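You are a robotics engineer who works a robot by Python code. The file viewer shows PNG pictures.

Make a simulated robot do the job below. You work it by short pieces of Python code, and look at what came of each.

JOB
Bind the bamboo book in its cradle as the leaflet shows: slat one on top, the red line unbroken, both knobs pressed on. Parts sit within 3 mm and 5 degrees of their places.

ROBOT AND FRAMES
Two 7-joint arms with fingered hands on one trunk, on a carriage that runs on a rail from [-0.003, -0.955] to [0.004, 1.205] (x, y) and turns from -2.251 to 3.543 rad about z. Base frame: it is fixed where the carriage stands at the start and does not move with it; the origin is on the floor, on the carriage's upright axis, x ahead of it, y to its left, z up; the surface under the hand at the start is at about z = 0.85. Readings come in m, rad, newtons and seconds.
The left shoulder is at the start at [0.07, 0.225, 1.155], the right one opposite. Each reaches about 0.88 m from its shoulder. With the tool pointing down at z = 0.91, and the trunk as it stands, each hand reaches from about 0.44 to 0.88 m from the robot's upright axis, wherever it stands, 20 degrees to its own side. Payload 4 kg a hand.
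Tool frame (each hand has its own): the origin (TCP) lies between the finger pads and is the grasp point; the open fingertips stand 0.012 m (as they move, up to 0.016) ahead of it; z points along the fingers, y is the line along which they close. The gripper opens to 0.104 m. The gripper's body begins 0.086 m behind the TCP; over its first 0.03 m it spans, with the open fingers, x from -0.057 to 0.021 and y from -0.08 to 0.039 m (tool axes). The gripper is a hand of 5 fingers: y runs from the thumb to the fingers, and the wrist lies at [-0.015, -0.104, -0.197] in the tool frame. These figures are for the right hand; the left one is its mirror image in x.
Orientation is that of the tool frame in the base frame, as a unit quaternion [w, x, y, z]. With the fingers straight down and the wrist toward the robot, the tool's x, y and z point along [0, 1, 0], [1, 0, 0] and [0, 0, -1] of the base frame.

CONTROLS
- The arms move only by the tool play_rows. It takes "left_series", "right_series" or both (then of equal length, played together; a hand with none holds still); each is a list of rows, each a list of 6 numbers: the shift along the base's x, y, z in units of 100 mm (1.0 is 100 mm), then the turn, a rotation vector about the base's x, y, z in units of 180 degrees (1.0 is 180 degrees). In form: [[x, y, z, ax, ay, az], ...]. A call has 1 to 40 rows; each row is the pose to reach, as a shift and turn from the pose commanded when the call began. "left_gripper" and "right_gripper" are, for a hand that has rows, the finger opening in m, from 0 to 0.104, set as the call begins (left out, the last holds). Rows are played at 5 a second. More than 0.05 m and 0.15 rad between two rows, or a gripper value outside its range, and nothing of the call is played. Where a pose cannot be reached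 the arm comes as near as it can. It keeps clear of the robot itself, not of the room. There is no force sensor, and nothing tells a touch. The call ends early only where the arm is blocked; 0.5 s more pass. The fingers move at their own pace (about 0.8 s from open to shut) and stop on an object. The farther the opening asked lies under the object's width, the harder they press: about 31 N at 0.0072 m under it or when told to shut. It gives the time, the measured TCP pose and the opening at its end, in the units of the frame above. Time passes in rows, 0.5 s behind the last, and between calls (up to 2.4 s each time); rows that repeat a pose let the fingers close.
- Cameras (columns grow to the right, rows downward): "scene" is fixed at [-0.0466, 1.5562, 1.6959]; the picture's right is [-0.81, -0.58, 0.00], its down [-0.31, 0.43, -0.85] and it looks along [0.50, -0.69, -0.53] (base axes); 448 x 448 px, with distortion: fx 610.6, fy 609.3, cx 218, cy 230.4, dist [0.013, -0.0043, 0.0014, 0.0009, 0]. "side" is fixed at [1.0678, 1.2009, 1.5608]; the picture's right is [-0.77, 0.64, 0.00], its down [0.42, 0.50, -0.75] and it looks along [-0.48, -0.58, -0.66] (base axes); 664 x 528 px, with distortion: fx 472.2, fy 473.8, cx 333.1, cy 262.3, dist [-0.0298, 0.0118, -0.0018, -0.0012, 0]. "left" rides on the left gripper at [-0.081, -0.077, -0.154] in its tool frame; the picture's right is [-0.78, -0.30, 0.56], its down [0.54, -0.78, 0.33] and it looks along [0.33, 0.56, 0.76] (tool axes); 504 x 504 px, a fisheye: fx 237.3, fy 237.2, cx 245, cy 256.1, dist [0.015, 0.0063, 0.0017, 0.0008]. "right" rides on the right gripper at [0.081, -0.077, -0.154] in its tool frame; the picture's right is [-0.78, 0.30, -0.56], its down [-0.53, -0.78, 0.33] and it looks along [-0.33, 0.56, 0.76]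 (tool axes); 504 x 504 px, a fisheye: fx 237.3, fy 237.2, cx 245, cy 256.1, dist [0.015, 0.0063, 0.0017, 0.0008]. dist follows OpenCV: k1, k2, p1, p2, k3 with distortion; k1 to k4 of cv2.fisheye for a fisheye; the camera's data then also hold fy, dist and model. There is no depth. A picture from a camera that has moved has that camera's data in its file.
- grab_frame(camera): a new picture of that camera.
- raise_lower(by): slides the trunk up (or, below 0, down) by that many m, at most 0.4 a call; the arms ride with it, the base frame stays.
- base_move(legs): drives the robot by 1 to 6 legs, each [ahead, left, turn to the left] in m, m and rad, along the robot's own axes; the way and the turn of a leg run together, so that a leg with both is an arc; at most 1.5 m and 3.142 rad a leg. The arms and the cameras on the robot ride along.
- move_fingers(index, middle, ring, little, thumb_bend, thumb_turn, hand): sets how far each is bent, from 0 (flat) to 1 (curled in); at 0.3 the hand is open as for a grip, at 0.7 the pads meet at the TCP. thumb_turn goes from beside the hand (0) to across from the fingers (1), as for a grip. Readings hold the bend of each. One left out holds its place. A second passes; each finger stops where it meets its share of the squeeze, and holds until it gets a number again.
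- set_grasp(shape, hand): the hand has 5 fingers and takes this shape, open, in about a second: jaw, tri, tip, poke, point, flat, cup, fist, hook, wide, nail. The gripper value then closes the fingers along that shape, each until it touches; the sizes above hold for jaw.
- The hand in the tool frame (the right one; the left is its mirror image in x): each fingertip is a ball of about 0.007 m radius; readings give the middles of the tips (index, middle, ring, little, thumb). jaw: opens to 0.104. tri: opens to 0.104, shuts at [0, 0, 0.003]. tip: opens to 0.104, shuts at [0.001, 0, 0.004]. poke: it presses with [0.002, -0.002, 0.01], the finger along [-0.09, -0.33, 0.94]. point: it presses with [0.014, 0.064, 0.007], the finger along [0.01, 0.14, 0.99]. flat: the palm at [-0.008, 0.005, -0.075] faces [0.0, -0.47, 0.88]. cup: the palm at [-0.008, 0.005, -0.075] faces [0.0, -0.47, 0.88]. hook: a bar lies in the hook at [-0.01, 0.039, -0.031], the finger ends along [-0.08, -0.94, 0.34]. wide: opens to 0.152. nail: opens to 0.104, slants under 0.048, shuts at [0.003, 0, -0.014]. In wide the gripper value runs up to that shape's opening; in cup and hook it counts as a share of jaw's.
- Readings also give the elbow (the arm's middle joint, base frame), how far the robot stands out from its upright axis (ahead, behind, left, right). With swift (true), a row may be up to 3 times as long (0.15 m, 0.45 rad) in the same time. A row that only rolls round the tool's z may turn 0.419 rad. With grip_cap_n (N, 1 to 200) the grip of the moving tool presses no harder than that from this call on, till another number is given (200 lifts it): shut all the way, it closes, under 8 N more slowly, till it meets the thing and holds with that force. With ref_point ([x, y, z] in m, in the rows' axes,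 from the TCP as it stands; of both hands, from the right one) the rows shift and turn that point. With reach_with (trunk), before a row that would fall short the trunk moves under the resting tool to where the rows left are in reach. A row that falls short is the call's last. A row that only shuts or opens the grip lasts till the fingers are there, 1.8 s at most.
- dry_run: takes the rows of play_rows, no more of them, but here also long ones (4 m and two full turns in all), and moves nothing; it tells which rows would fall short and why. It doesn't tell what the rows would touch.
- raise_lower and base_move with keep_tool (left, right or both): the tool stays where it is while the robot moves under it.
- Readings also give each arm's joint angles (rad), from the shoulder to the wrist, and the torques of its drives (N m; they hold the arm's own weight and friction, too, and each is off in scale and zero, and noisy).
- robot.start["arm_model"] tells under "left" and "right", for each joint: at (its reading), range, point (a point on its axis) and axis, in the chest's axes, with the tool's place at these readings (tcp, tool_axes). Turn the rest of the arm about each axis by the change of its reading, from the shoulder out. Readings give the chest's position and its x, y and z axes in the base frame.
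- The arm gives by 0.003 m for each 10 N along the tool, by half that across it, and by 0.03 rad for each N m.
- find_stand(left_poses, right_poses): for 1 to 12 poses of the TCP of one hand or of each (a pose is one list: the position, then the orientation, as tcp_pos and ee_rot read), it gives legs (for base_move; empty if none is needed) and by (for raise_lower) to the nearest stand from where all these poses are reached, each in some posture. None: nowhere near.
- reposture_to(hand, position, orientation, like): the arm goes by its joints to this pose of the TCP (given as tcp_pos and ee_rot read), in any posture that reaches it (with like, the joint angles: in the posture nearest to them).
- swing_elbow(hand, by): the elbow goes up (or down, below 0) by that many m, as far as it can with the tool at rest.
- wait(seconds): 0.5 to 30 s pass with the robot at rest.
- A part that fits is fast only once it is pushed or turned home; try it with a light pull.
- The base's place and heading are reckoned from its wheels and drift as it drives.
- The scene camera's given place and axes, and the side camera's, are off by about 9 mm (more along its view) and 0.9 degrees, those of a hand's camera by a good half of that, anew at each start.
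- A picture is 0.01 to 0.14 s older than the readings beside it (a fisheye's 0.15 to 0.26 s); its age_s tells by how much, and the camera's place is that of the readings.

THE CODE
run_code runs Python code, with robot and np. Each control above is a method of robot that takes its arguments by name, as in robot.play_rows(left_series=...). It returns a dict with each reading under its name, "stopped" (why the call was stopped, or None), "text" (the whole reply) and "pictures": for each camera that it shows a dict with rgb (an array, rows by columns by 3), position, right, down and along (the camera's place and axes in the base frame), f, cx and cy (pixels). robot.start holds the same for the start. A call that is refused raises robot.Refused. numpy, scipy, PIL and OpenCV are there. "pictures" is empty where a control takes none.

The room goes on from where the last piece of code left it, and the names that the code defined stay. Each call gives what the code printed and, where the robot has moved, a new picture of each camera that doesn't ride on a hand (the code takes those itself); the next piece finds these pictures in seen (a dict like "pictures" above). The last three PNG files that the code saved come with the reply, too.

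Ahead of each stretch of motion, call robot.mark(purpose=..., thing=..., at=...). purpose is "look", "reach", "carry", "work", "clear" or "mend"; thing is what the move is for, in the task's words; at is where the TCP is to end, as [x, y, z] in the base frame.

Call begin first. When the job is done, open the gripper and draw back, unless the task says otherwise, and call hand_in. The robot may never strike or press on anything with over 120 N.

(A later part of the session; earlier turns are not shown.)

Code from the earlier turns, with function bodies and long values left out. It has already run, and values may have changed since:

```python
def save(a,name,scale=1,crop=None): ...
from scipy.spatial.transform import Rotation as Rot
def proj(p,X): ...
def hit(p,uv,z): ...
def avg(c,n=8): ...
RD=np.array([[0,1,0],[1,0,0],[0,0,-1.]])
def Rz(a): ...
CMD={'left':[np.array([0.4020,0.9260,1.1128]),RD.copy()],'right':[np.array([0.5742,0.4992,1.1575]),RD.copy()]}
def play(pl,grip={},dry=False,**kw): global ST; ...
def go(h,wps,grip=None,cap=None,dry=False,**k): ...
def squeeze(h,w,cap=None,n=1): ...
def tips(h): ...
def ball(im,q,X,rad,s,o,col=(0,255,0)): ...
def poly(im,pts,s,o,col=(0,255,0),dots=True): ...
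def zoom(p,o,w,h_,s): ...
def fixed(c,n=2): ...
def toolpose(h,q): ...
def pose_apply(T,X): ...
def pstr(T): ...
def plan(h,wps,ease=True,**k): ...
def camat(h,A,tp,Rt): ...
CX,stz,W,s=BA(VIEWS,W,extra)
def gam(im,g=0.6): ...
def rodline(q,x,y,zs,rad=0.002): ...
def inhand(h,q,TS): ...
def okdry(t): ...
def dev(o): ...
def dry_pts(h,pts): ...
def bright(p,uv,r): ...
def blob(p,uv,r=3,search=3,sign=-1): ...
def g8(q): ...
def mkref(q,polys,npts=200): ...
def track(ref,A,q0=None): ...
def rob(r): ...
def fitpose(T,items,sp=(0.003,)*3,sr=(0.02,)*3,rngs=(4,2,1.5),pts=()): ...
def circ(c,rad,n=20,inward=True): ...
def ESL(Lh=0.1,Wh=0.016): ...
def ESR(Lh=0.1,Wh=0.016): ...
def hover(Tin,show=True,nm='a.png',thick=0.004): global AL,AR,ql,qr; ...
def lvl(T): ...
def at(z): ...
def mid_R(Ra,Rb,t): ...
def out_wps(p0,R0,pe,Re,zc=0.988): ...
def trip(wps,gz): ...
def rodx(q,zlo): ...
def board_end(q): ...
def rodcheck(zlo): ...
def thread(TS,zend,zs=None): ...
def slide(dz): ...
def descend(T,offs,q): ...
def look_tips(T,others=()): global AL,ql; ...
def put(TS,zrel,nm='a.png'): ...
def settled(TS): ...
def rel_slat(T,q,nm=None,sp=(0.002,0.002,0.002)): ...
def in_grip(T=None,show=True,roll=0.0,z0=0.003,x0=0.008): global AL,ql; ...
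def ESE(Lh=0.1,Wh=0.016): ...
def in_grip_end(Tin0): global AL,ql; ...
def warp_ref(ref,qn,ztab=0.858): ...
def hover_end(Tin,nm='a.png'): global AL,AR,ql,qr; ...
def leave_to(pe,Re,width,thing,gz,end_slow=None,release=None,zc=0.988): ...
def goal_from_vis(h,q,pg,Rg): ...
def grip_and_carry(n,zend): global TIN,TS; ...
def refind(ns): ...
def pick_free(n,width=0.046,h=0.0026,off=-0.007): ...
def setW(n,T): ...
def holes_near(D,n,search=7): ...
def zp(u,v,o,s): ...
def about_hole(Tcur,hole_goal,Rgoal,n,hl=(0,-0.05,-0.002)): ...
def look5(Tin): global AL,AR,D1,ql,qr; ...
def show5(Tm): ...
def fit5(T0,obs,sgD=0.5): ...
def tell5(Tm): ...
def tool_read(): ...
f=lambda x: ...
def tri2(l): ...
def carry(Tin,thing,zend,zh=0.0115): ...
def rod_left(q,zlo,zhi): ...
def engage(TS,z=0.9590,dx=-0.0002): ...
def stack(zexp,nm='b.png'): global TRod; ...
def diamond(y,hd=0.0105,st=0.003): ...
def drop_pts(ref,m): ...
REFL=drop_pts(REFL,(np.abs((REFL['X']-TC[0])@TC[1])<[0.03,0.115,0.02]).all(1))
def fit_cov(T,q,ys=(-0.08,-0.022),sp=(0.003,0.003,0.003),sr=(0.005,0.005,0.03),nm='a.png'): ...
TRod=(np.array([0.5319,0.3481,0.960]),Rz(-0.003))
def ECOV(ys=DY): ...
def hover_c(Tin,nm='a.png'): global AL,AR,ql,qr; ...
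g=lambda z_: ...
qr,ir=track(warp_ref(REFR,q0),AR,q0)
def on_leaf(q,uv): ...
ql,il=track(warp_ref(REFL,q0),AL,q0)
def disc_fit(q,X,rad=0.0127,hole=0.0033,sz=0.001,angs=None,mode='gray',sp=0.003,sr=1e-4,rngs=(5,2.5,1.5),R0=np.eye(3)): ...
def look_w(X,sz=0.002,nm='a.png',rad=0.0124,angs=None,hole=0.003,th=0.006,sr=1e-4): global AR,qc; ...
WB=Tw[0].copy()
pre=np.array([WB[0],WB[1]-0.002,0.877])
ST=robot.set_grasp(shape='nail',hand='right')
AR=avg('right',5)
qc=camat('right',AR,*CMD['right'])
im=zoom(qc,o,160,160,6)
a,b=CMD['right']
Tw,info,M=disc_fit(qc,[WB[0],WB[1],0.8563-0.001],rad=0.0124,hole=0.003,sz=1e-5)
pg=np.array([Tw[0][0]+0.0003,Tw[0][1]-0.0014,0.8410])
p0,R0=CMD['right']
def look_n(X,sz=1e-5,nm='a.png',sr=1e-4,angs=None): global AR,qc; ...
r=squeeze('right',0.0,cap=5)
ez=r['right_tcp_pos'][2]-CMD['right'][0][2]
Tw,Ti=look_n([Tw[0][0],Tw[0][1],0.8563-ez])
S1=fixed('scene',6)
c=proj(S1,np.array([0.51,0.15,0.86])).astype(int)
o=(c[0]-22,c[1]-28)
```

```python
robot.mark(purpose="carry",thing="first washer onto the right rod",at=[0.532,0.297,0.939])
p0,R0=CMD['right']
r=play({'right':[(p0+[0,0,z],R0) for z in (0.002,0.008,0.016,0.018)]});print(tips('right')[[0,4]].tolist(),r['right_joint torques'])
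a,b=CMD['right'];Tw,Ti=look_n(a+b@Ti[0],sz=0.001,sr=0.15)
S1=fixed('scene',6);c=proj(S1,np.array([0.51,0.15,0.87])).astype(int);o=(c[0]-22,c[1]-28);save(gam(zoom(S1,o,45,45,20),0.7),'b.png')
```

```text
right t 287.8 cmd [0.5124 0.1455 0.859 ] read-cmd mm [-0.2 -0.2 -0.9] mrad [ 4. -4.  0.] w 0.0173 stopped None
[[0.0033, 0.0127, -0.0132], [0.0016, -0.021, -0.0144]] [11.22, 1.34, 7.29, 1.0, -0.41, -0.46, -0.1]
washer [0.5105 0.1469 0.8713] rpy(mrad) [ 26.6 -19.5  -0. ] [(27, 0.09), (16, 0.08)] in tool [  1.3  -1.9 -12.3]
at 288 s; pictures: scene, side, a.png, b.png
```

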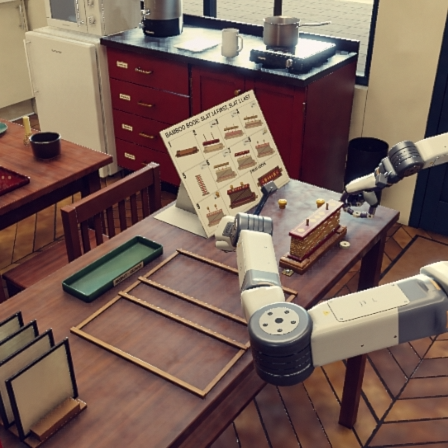

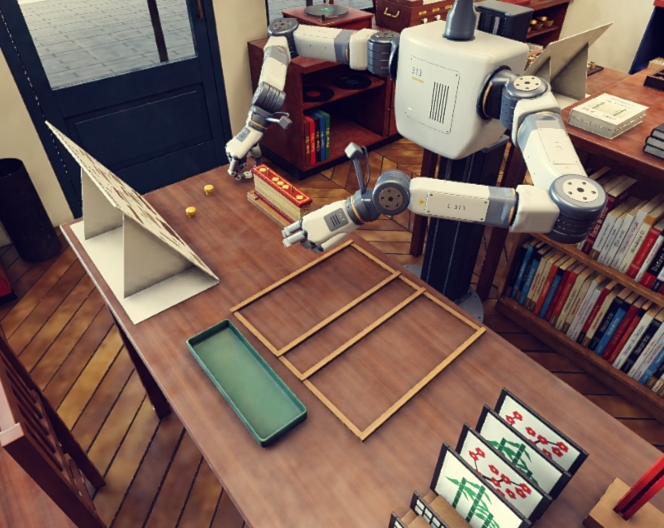

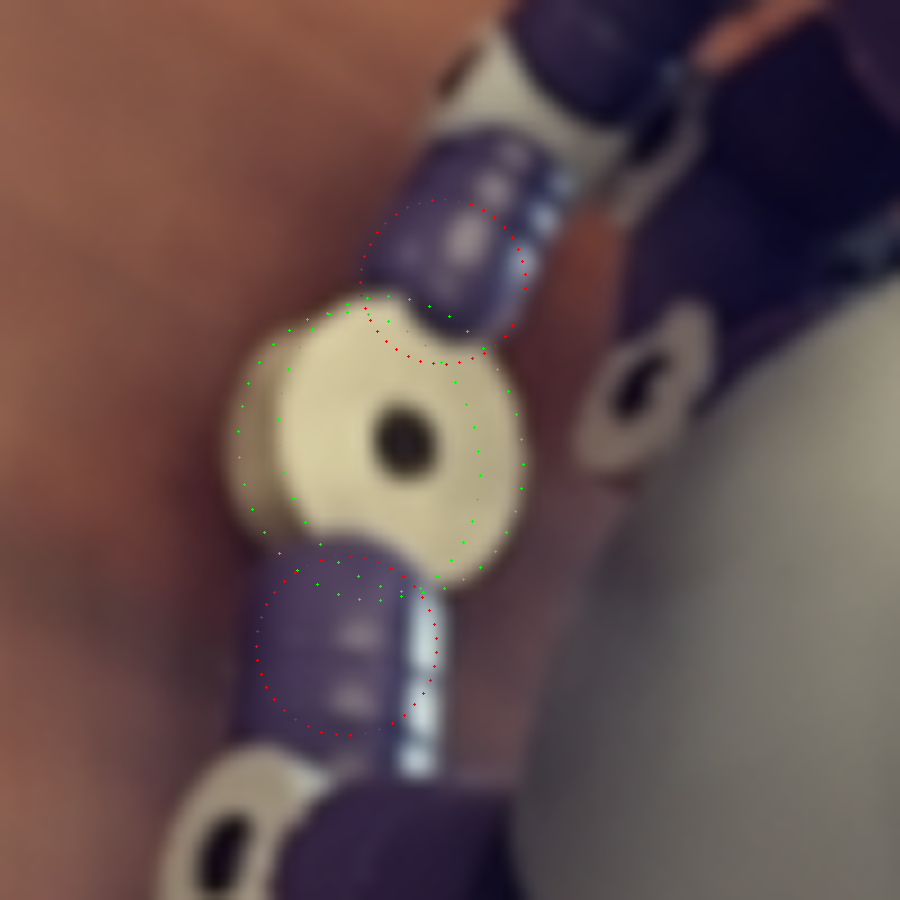

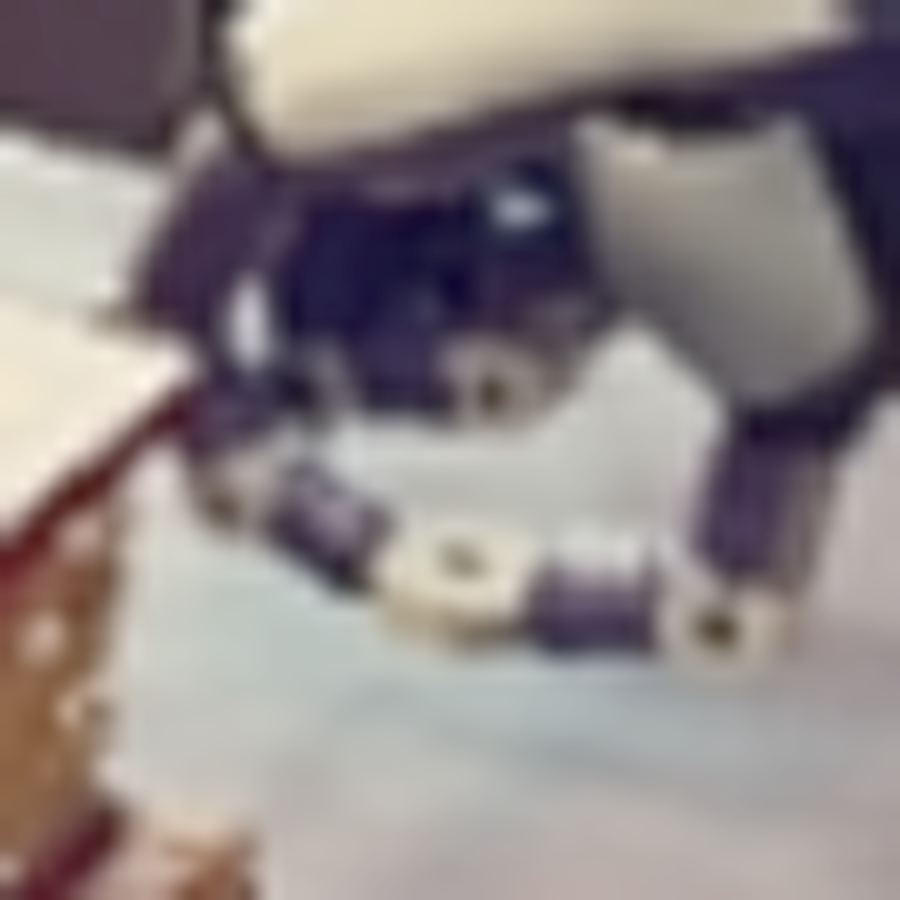

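```python
RODR=pose_apply(TRod,[0,-0.05,0]);RODL=pose_apply(TRod,[0,0.05,0])
def carry_r(wps,**k):
    pl=plan('right',wps,**k);pl=pl+[pl[-1]]
    t=play({'right':list(pl)},dry=True);assert okdry(t),t
    r=play({'right':pl});print(tips('right')[[0,1,4]].tolist(),r['right_joint angles']);return r
pg=np.array([RODR[0],RODR[1],0.9765])-RD@Ti[0]
r=carry_r([(np.array([0.516,0.175,pg[2]+0.014]),RD),(pg+[0,0,0.012],RD),(pg,RD)],vmax=0.036,acc=0.011,rnd=[0.04,0.010],slow=[(-0.04,None,0.02),(-0.018,None,0.009),(-0.003,None,0.0015)])
AL=avg('left',6);AR=avg('right',6)
save(zoom(AR,(150,200),220,200,5),'a.png');save(zoom(AL,(360,230),140,140,7),'b.png')
```

```text
right t 290.8 cmd [0.5337 0.2968 0.9642] read-cmd mm [-0.2  0.3 -0.6] mrad [-1.  1. -1.] w 0.0172 stopped None
[[0.0033, 0.0127, -0.0132], [-0.009, -0.0024, -0.0572], [0.0016, -0.021, -0.0144]] [1.716, 0.841, -1.623, 2.098, -2.079, 1.386, -1.826]
at 291 s; pictures: scene, side, a.png, b.png
```

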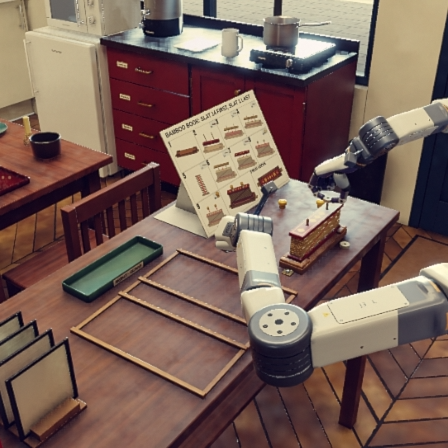

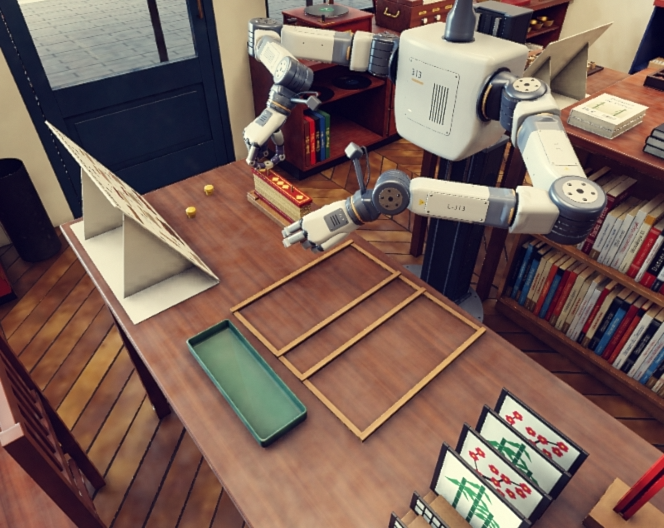

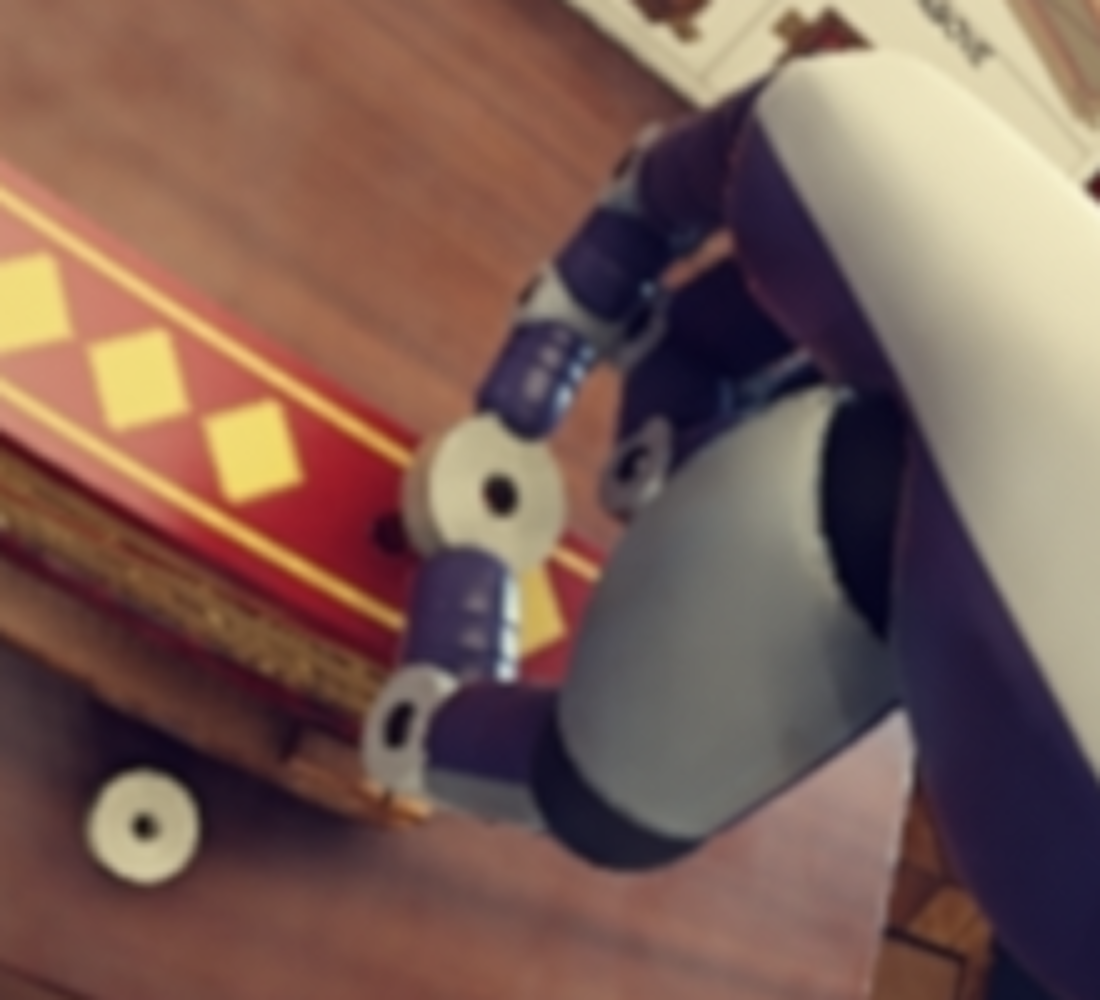

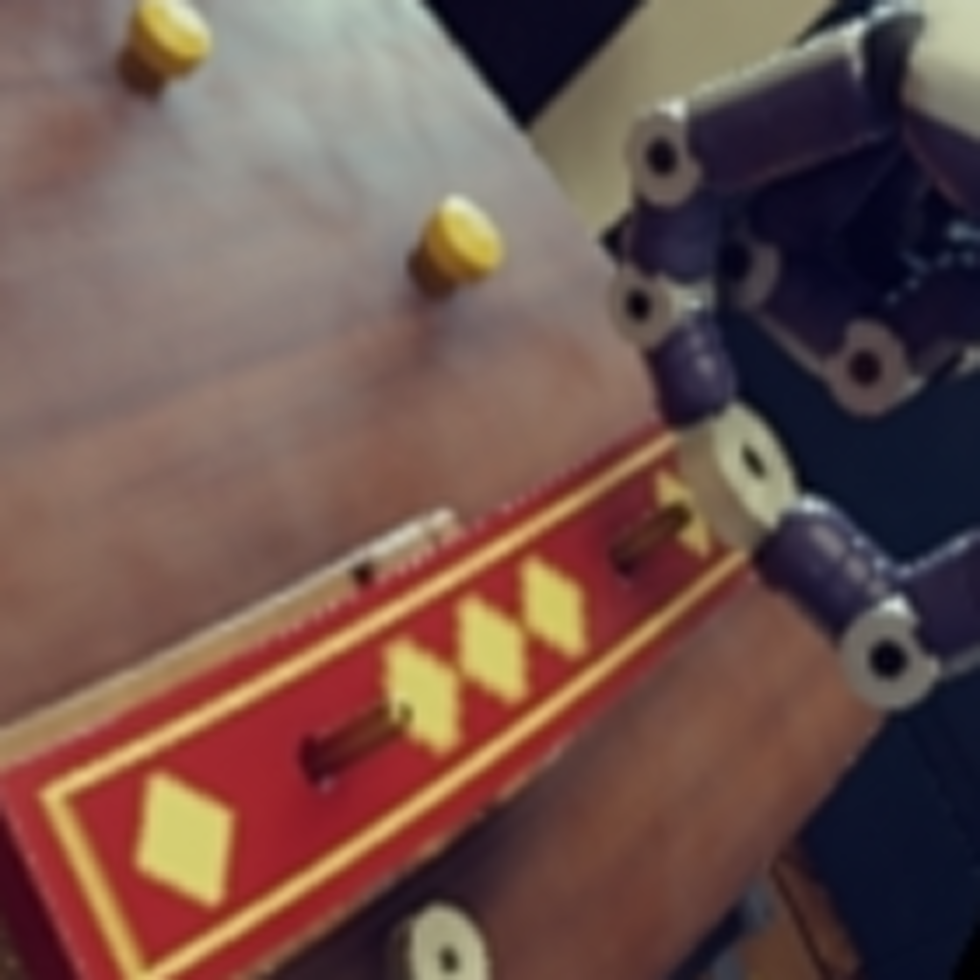

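```python
TCV=(np.array([0.5322,0.3481,0.9455]),Rz(-0.010))
def reg(q,ys,sp=(0.003,0.003,0.002),sr=(0.006,0.006,0.008)):
    T,info,_=fitpose(TCV,[(q,ECOV(ys),'slat',-1)],sp=sp,sr=sr,rngs=(4,2,1.5))
    dR=TCV[1]@T[1].T;q2=dict(q);q2['position']=TCV[0]+dR@(np.array(q['position'])-T[0])
    for k in ('right','down','along'): q2[k]=dR@np.array(q[k])
    return q2,info
QL0=dict(ql)
def both(ysr,ysl=(0.08,0,-0.022),grab=True):
    global ql,qr,AL,AR
    if grab: AL=avg('left',6);AR=avg('right',6)
    q=dict(QL0);q.pop('g',None);q['rgb']=AL['rgb'];q,il0=track(warp_ref(REFL,QL0),AL,q)
    ql,il=reg(q,ysl,sp=(0.002,0.002,0.002),sr=(0.003,0.003,0.004));qr,ir=reg(camat('right',AR,*CMD['right']),ysr)
    a,b=toolpose('right',qr);print('reg',il0,il,((ql['position']-q['position'])*1000).round(1),ir,'right vis-cmd',((a-CMD['right'][0])*1000).round(1),(Rot.from_matrix(b@CMD['right'][1].T).as_rotvec()*1000).round(1))
def rod_x(q,rod,zs=np.arange(0.949,0.957,0.001)):
    m=rodline(q,rod[0],rod[1],zs);d=[]
    for z,u,n,w_ in m:
        X=np.array([rod[0],rod[1],z]);k=(proj(q,X+[0.001,0,0])-proj(q,X))@n;d.append(round(float(((u-proj(q,X))@n)/k),2))
    return d
def washer3d(Tin,rod,nm='a.png'):
    a,b=toolpose('right',qr);X0=a+b@Tin
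    Tw,info,M=disc_fit(qr,X0,rad=0.0124,hole=0.003,sz=0.001,sr=0.1,angs=lambda p:abs(p[1])>0.006,rngs=(3,2,1.5));print('right only',pstr(Tw),info)
    c,qq=blob(ql,proj(ql,Tw[0]),r=2.8,search=2)
    X,e=tri2([(qr,proj(qr,Tw[0])),(ql,c)]);print('triangulated',X.round(4),e,round(qq,2),'minus rod mm',((X-rod)*1000).round(1),'| right-only minus rod',((Tw[0]-rod)*1000).round(1),'in tool',((X-a)@b*1000).round(1))
    ims=[]
    for q,s in ((qr,9),(ql,9)):
        c0=proj(q,rod+[0,0,0.004]).astype(int);o=(min(c0[0]-40,424),c0[1]-40);im=zoom(q,o,80,80,s)
        poly(im,proj(q,np.array([X+e_[0] for z in (0,-0.007) for e_ in circ([0,0,z],0.0124,36)]+[X])),s,o,(0,255,255))
        poly(im,proj(q,np.array([[rod[0],rod[1],z] for z in (0.9455,0.9495,0.9535,0.9575,0.9615)]+[[rod[0],rod[1],X[2]]])),s,o);ims.append(im)
    save(np.hstack(ims),nm);return X,Tw
both((0.08,0.022,0,-0.022),grab=False)
print('rod x in left cam',rod_x(ql,RODR),rod_x(ql,RODL))
X,Tw=washer3d(Ti[0],RODR)
```

```text
reg (145, 192, 0.065) [(48, 0.26)] [ 0.1 -2.2 -0.4] [(64, 0.09)] right vis-cmd [ 0.5 -0.4  0.2] [ 0.2  0.3 -0.1]
rod x in left cam [-0.08, 0.05, -0.39] [0.14, 0.14, 0.15, 0.2, 0.26, 0.21, 0.26, 0.27, 0.37]
right only [0.5324 0.2976 0.9764] rpy(mrad) [ 38.2 -23.7  -0. ] [(23, 0.12), (16, 0.08)]
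triangulated [0.5317 0.2984 0.978 ] [np.float64(0.1), np.float64(0.07)] 0.72 minus rod mm [-0.1  0.3 18. ] | right-only minus rod [ 0.7 -0.5 16.4] in tool [  2.   -2.5 -13.7]
at 291 s; pictures: a.png
```

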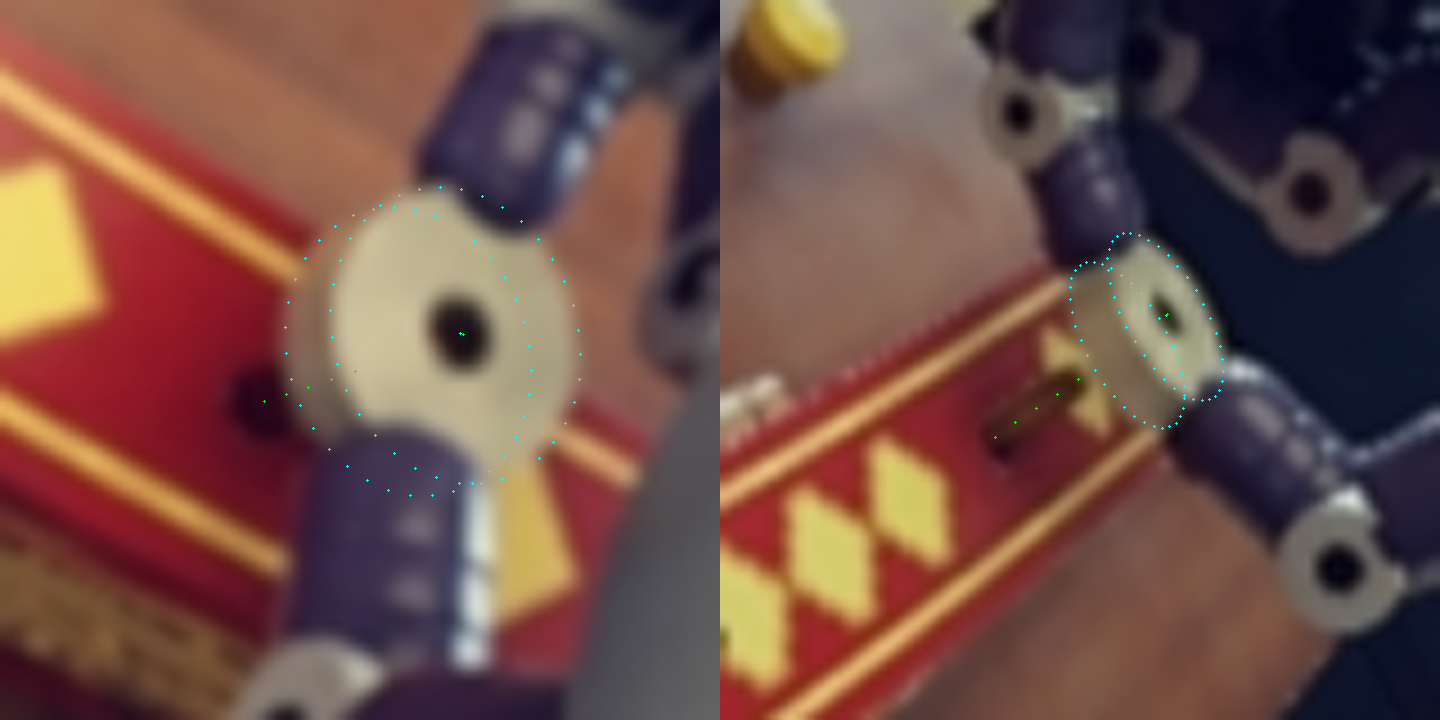

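```python
p0,R0=CMD['right'];d=np.array([-0.0001,0.0,0])
r=play({'right':[(p0+d+[0,0,-z],R0) for z in (0.002,0.005,0.008,0.011,0.0135,0.0145,0.0145)]})
a,b=toolpose('right',qr);Tin=(X-a)@b
both((0.08,0.022,0,-0.022));X2,Tw=washer3d(Tin,RODR)
```

```text
right t 292.4 cmd [0.5336 0.2968 0.9497] read-cmd mm [ 0.9 -0.8  0.2] mrad [-1.  1. -1.] w 0.0172 stopped None
reg (145, 192, 0.065) [(48, 0.25)] [ 0.1 -2.1 -0.2] [(64, 0.1)] right vis-cmd [ 0.8 -0.1  0.2] [-0.7  0.2 -0.3]
right only [0.5319 0.2986 0.9632] rpy(mrad) [ 48. -26.  -0.] [(25, 0.11), (16, 0.33)]
triangulated [0.5315 0.299  0.964 ] [np.float64(0.0), np.float64(0.0)] 0.61 minus rod mm [-0.2  0.9  4. ] | right-only minus rod [0.2 0.5 3.2] in tool [  2.3  -2.8 -14.1]
at 292 s; pictures: scene, side, a.png
```

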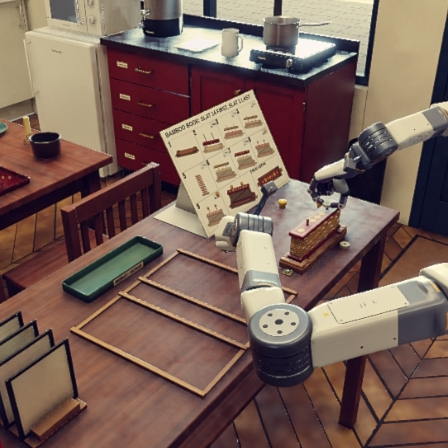

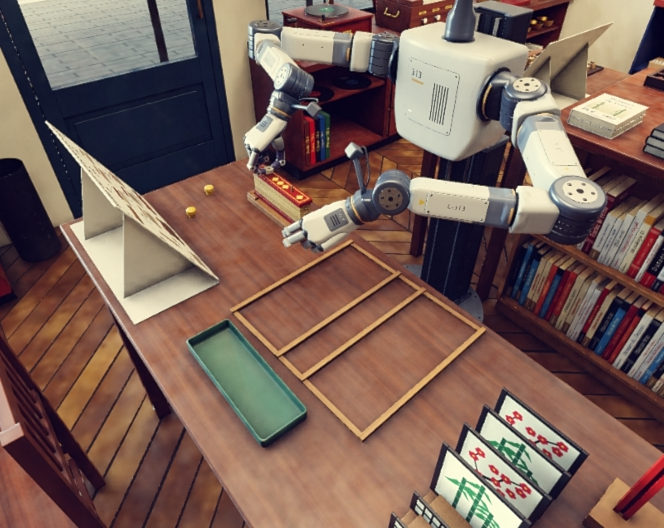

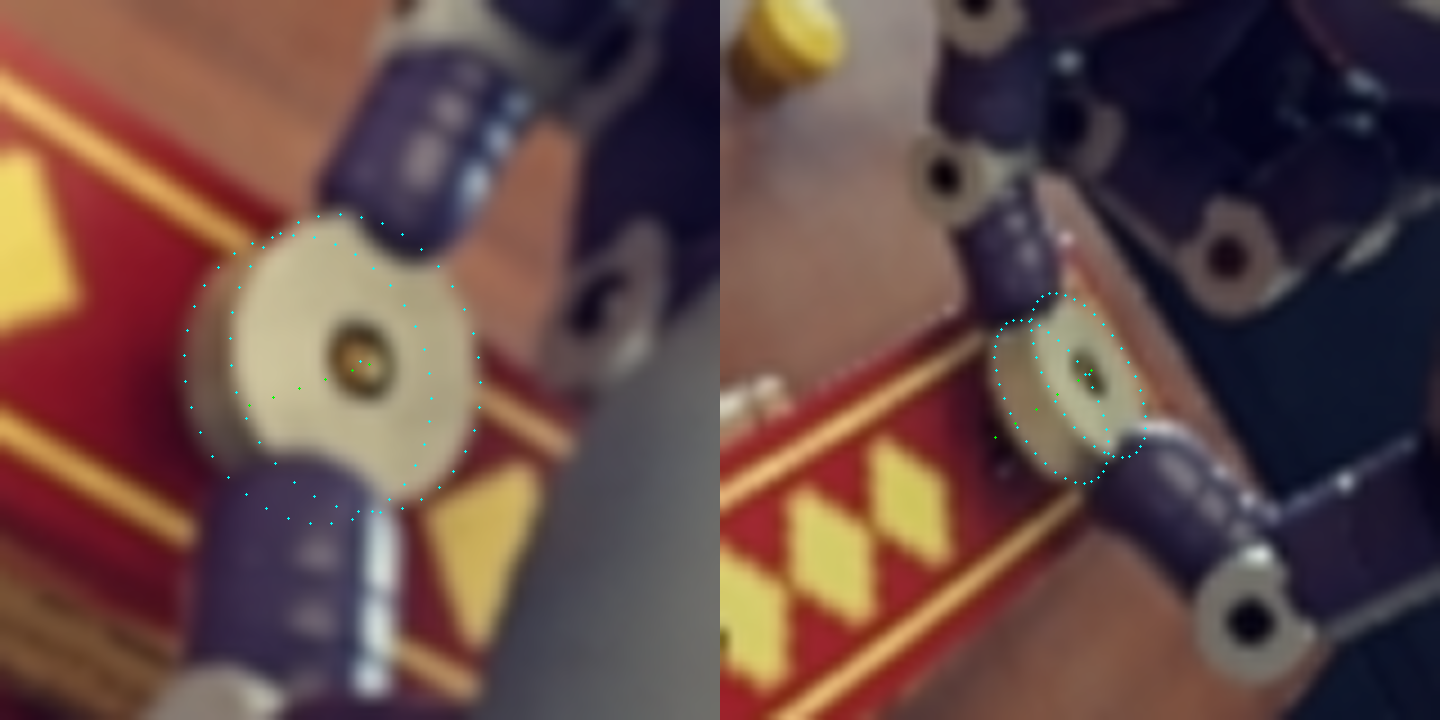

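```python
p0,R0=CMD['right']
r=play({'right':[(p0+[0,-0.0002,-z],R0) for z in (0.003,0.0065,0.0085,0.009)]});print(tips('right')[[0,4]].tolist(),r['right_joint torques'])
both((0.08,0.022,0,-0.022));a,b=toolpose('right',qr)
Tw,info,M=disc_fit(qr,[W['wA'][0],W['wA'][1],0.8563],rad=0.0124,hole=0.003,sz=1e-5);print('wA right cam',Tw[0].round(4),info)
c,_=blob(ql,proj(ql,W['wA']),r=2.5,search=2);print('wA left cam',hit(ql,c,0.8563)[0].round(4),'tri',tri2([(qr,proj(qr,Tw[0])),(ql,c)]))
WA=np.array([0.4760,0.2886,0.8563])
RA=Rz(-1.5)@RD;pa=WA-RA@[0.0016,-0.0004,0];p0,R0=CMD['right']
wpsA=[(p0+[0,0,0.027],R0),(np.array([pa[0]+0.004,pa[1],0.968]),Rz(-1.2)@RD),(np.array([pa[0],pa[1],0.93]),RA),(np.array([pa[0],pa[1],0.856]),RA)]
back=[(np.array([pa[0],pa[1],0.841]),RA),(np.array([pa[0],pa[1],0.965]),RA),(np.array([0.5335,0.397,0.975]),RD),(np.array([0.5335,0.397,0.94]),RD)]
print(dry_pts('right',wpsA+back))
```

```text
right t 293.4 cmd [0.5336 0.2966 0.9407] read-cmd mm [ 0.  -0.5  0. ] mrad [-1.  1. -1.] w 0.0172 stopped None
[[0.0033, 0.0127, -0.0132], [0.0016, -0.021, -0.0144]] [15.21, 0.62, 7.22, 0.3, -0.66, -0.33, -0.08]
reg (144, 192, 0.064) [(48, 0.24)] [ 0.1 -2.  -0.2] [(64, 0.12)] right vis-cmd [0.9 0.  0.8] [-1.3  0.2 -0. ]
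wA right cam [0.4769 0.2886 0.8563] [(36, 0.04), (16, 0.21)]
wA left cam [0.4756 0.2875 0.8563] tri (array([0.47636865, 0.28941473, 0.85817469]), [np.float64(0.39), np.float64(0.27)])
every row is in reach
right fingertips at the last pose, as now bent (base frame): [[0.546, 0.399, 0.954], [0.53, 0.387, 0.997], [0.527, 0.371, 1.004], [0.527, 0.36, 1.009], [0.513, 0.398, 0.955]]
at 293 s; pictures: scene, side
```

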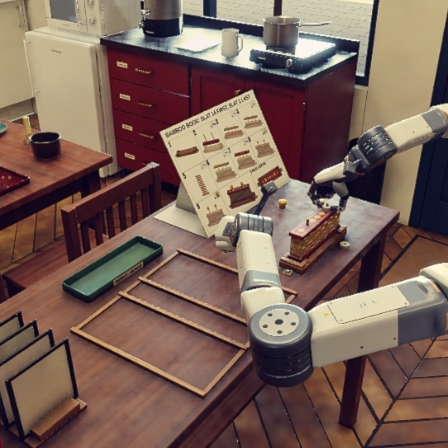

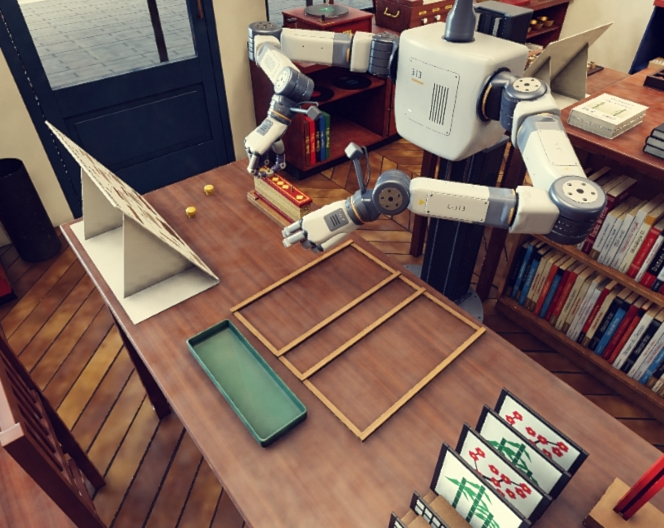

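```python
robot.mark(purpose="clear",thing="first washer on the rod",at=[0.5336,0.2966,0.968])
r=squeeze('right',0.035)
robot.mark(purpose="reach",thing="second washer",at=[float(pa[0]),float(pa[1]),0.841])
p0,R0=CMD['right']
r=carry_r([(p0+[0,0,0.027],R0),(np.array([pa[0]+0.004,pa[1],0.968]),Rz(-1.3)@RD),(np.array([pa[0],pa[1],0.935]),RA)],rnd=[0.008,0.02],slow=[(0,0.012,0.008)])
AL=avg('left',5);AR=avg('right',5);D1=fixed('side',2)
save(zoom(AR,(0,0),504,504,2),'a.png');save(zoom(AL,(330,230),170,190,5),'b.png');print(r['right_elbow'])
```

```text
right t 294.8 cmd [0.5336 0.2966 0.9407] read-cmd mm [ 0.  -0.4  0. ] mrad [-1.  1. -1.] w 0.0354 stopped None
right t 298.4 cmd [0.4744 0.2881 0.935 ] read-cmd mm [-0.3 -0.3 -0.4] mrad [ 2. -2. -1.] w 0.0353 stopped None
[[0.0014, 0.0252, -0.0131], [-0.009, -0.004, -0.0472], [0.0026, -0.0254, -0.0151]] [2.04, 0.387, -2.101, 1.908, -1.429, 1.749, -0.29]
[0.3624, 0.11, 1.2628]
at 298 s; pictures: scene, side, a.png, b.png
```

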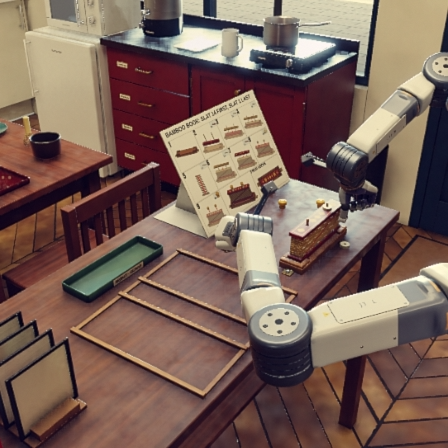

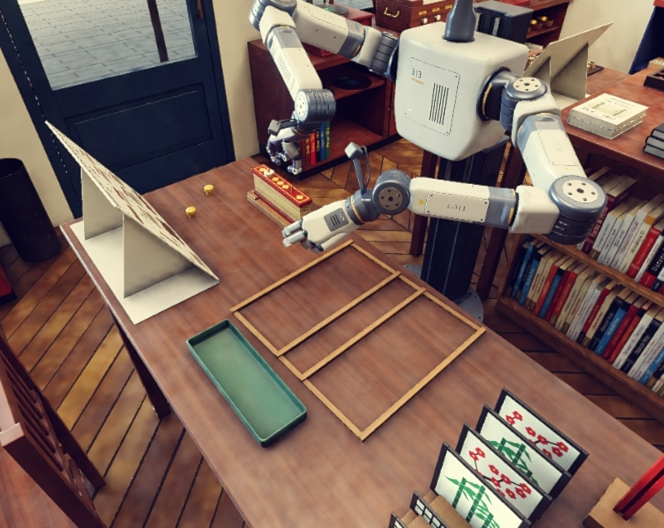

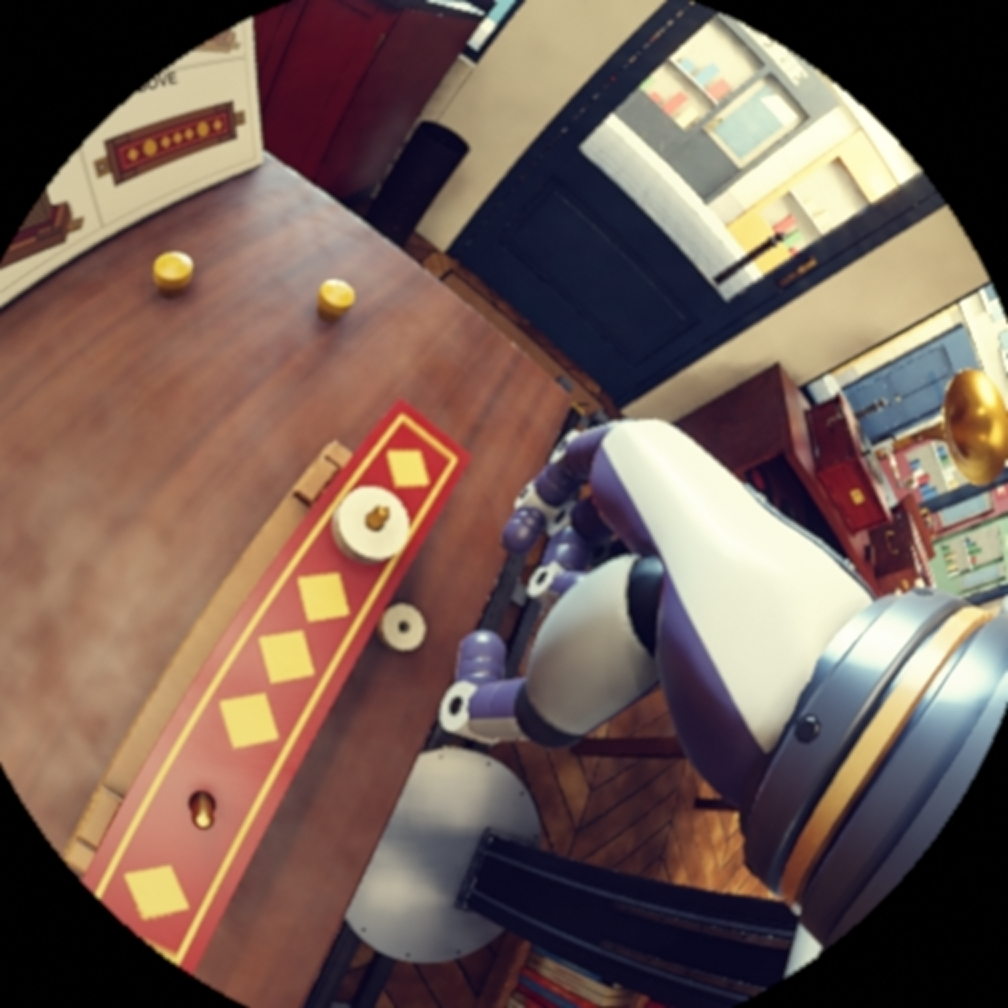

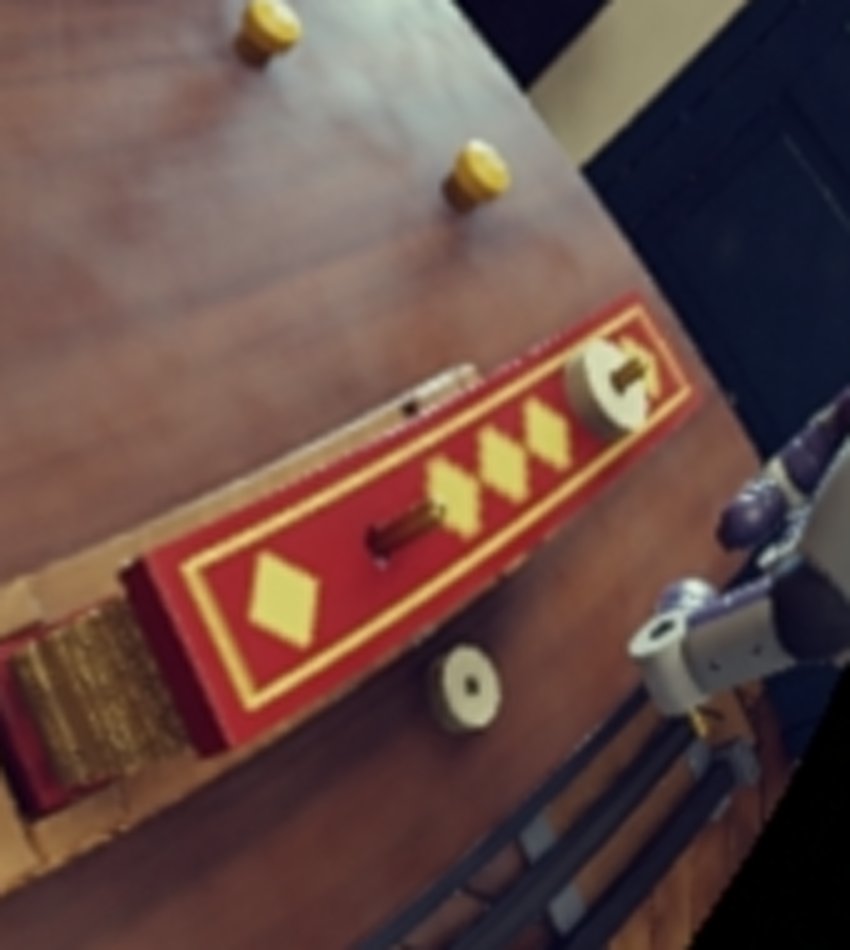

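```python
both((0.08,0.022,0,-0.022,-0.08),grab=False);a,b=toolpose('right',qr);E_A=a-CMD['right'][0]
Tw,info,M=disc_fit(qr,[WA[0],WA[1],0.8568],rad=0.0124,hole=0.003,sz=1e-5,angs=lambda p:p[0]<0.006);print('wA',Tw[0].round(4),info)
c,_=blob(ql,proj(ql,W['wA']),r=2.5,search=2);print('tri',tri2([(qr,proj(qr,Tw[0])),(ql,c)]))
WA2=Tw[0].copy()
T1,info,M=disc_fit(qr,[RODR[0],RODR[1],0.9535],rad=0.0124,hole=0,sz=0.003,angs=lambda p:p[1]<0.004);print('washer 1',T1[0].round(4),info)
ims=[]
for rod in (RODL,RODR):
    c0=proj(qr,rod+[0,0,-0.007]).astype(int);o=(c0[0]-25,c0[1]-25);im=zoom(qr,o,50,50,14)
    poly(im,proj(qr,np.array([[rod[0],rod[1],z] for z in (0.9455,0.9535,0.959,0.9615)]+[np.array([rod[0],rod[1],0.959])+e[0] for e in circ([0,0,0],0.0025,16)])),14,o);ims.append(im)
save(np.hstack(ims),'a.png')
print('rod x',rod_x(ql,RODL))
```

```text
reg (141, 192, 0.073) [(48, 0.27)] [ 0.2 -2.1 -0.2] [(80, 0.26)] right vis-cmd [ 1.4  0.5 -0.3] [ 2.   0.5 -0.9]
wA [0.4771 0.2883 0.8568] [(23, 0.04), (16, 0.17)]
tri (array([0.47632123, 0.28811715, 0.85649956]), [np.float64(0.63), np.float64(0.42)])
washer 1 [0.5315 0.2982 0.953 ] [(20, 0.16)]
rod x [0.14, 0.15, 0.15, 0.15, 0.21, 0.21, 0.27, 0.22, 0.27]
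at 298 s; pictures: a.png
```

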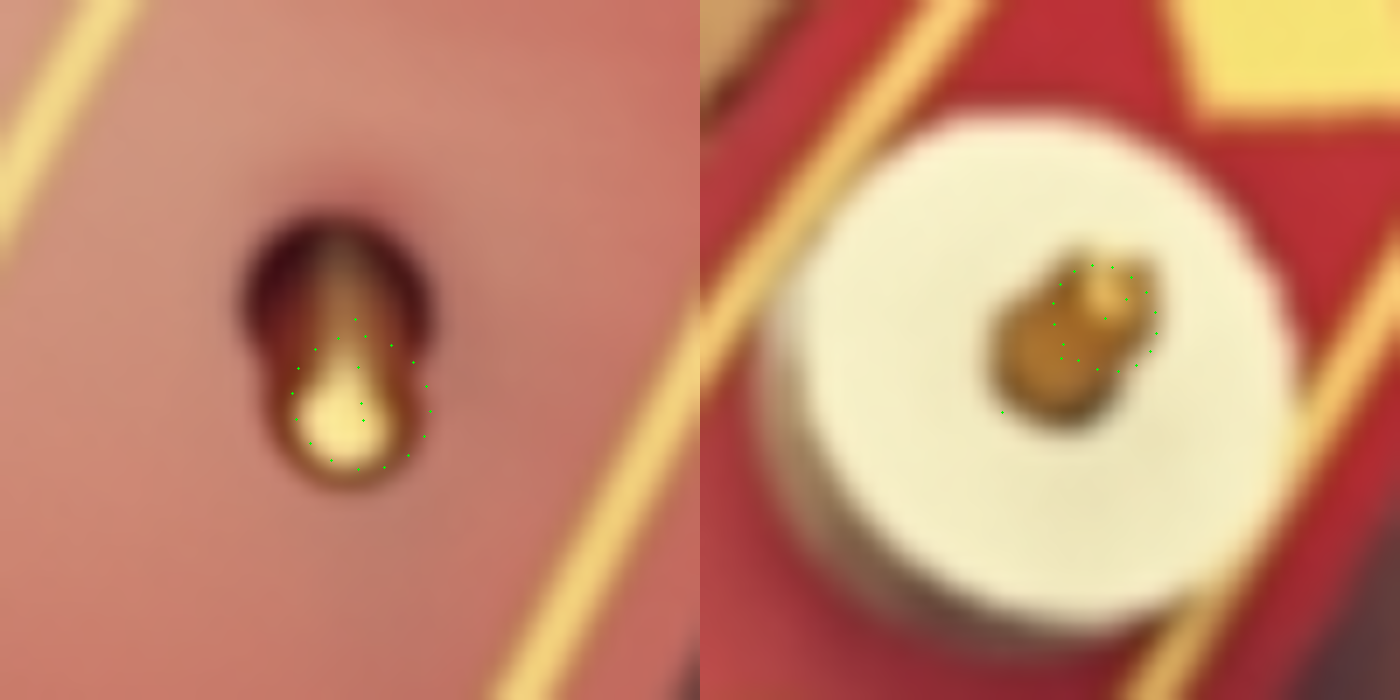

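```python
RODL=np.array([0.5323,0.3984,0.96])
pa=np.array([0.4754,0.2877,0])-RA@[0.0020,-0.0003,0];pa[2]=0.8412;print(pa)
r=go('right',[(np.array([pa[0],pa[1],0.90]),RA),(pa,RA)],vmax=0.022,acc=0.008,slow=[(-0.02,None,0.009),(-0.007,None,0.003)]);print(tips('right')[[0,4]].tolist(),r['right_joint torques'])
AL=avg('left',5);AR=avg('right',4);S1=fixed('scene',5)
q=dict(ql);q['rgb']=AL['rgb'];c=proj(q,WA).astype(int);o=(c[0]-45,c[1]-45);im=zoom(q,o,90,90,10)
poly(im,proj(q,np.array([WA+e[0] for e in circ([0,0,0],0.0124,36)])),10,o);save(gam(im,0.7),'a.png')
c=proj(S1,WA).astype(int);o=(c[0]-30,c[1]-40);im=zoom(S1,o,60,60,15);poly(im,proj(S1,np.array([WA+e[0] for e in circ([0,0,0],0.0124,36)])),15,o);save(gam(im,0.7),'b.png')
save(zoom(AR,(0,0),504,504,2),'c.png')
```

```text
[0.47342623 0.28725928 0.8412    ]
right t 300.7 cmd [0.4734 0.2873 0.8412] read-cmd mm [ 0.2 -1.1  1.7] mrad [-2. -4.  1.] w 0.0358 stopped None
[[0.0025, 0.0251, -0.0143], [0.0026, -0.0254, -0.0151]] [15.74, -0.25, 5.13, -0.23, 0.2, -0.05, -0.16]
at 301 s; pictures: scene, side, a.png, b.png, c.png
```

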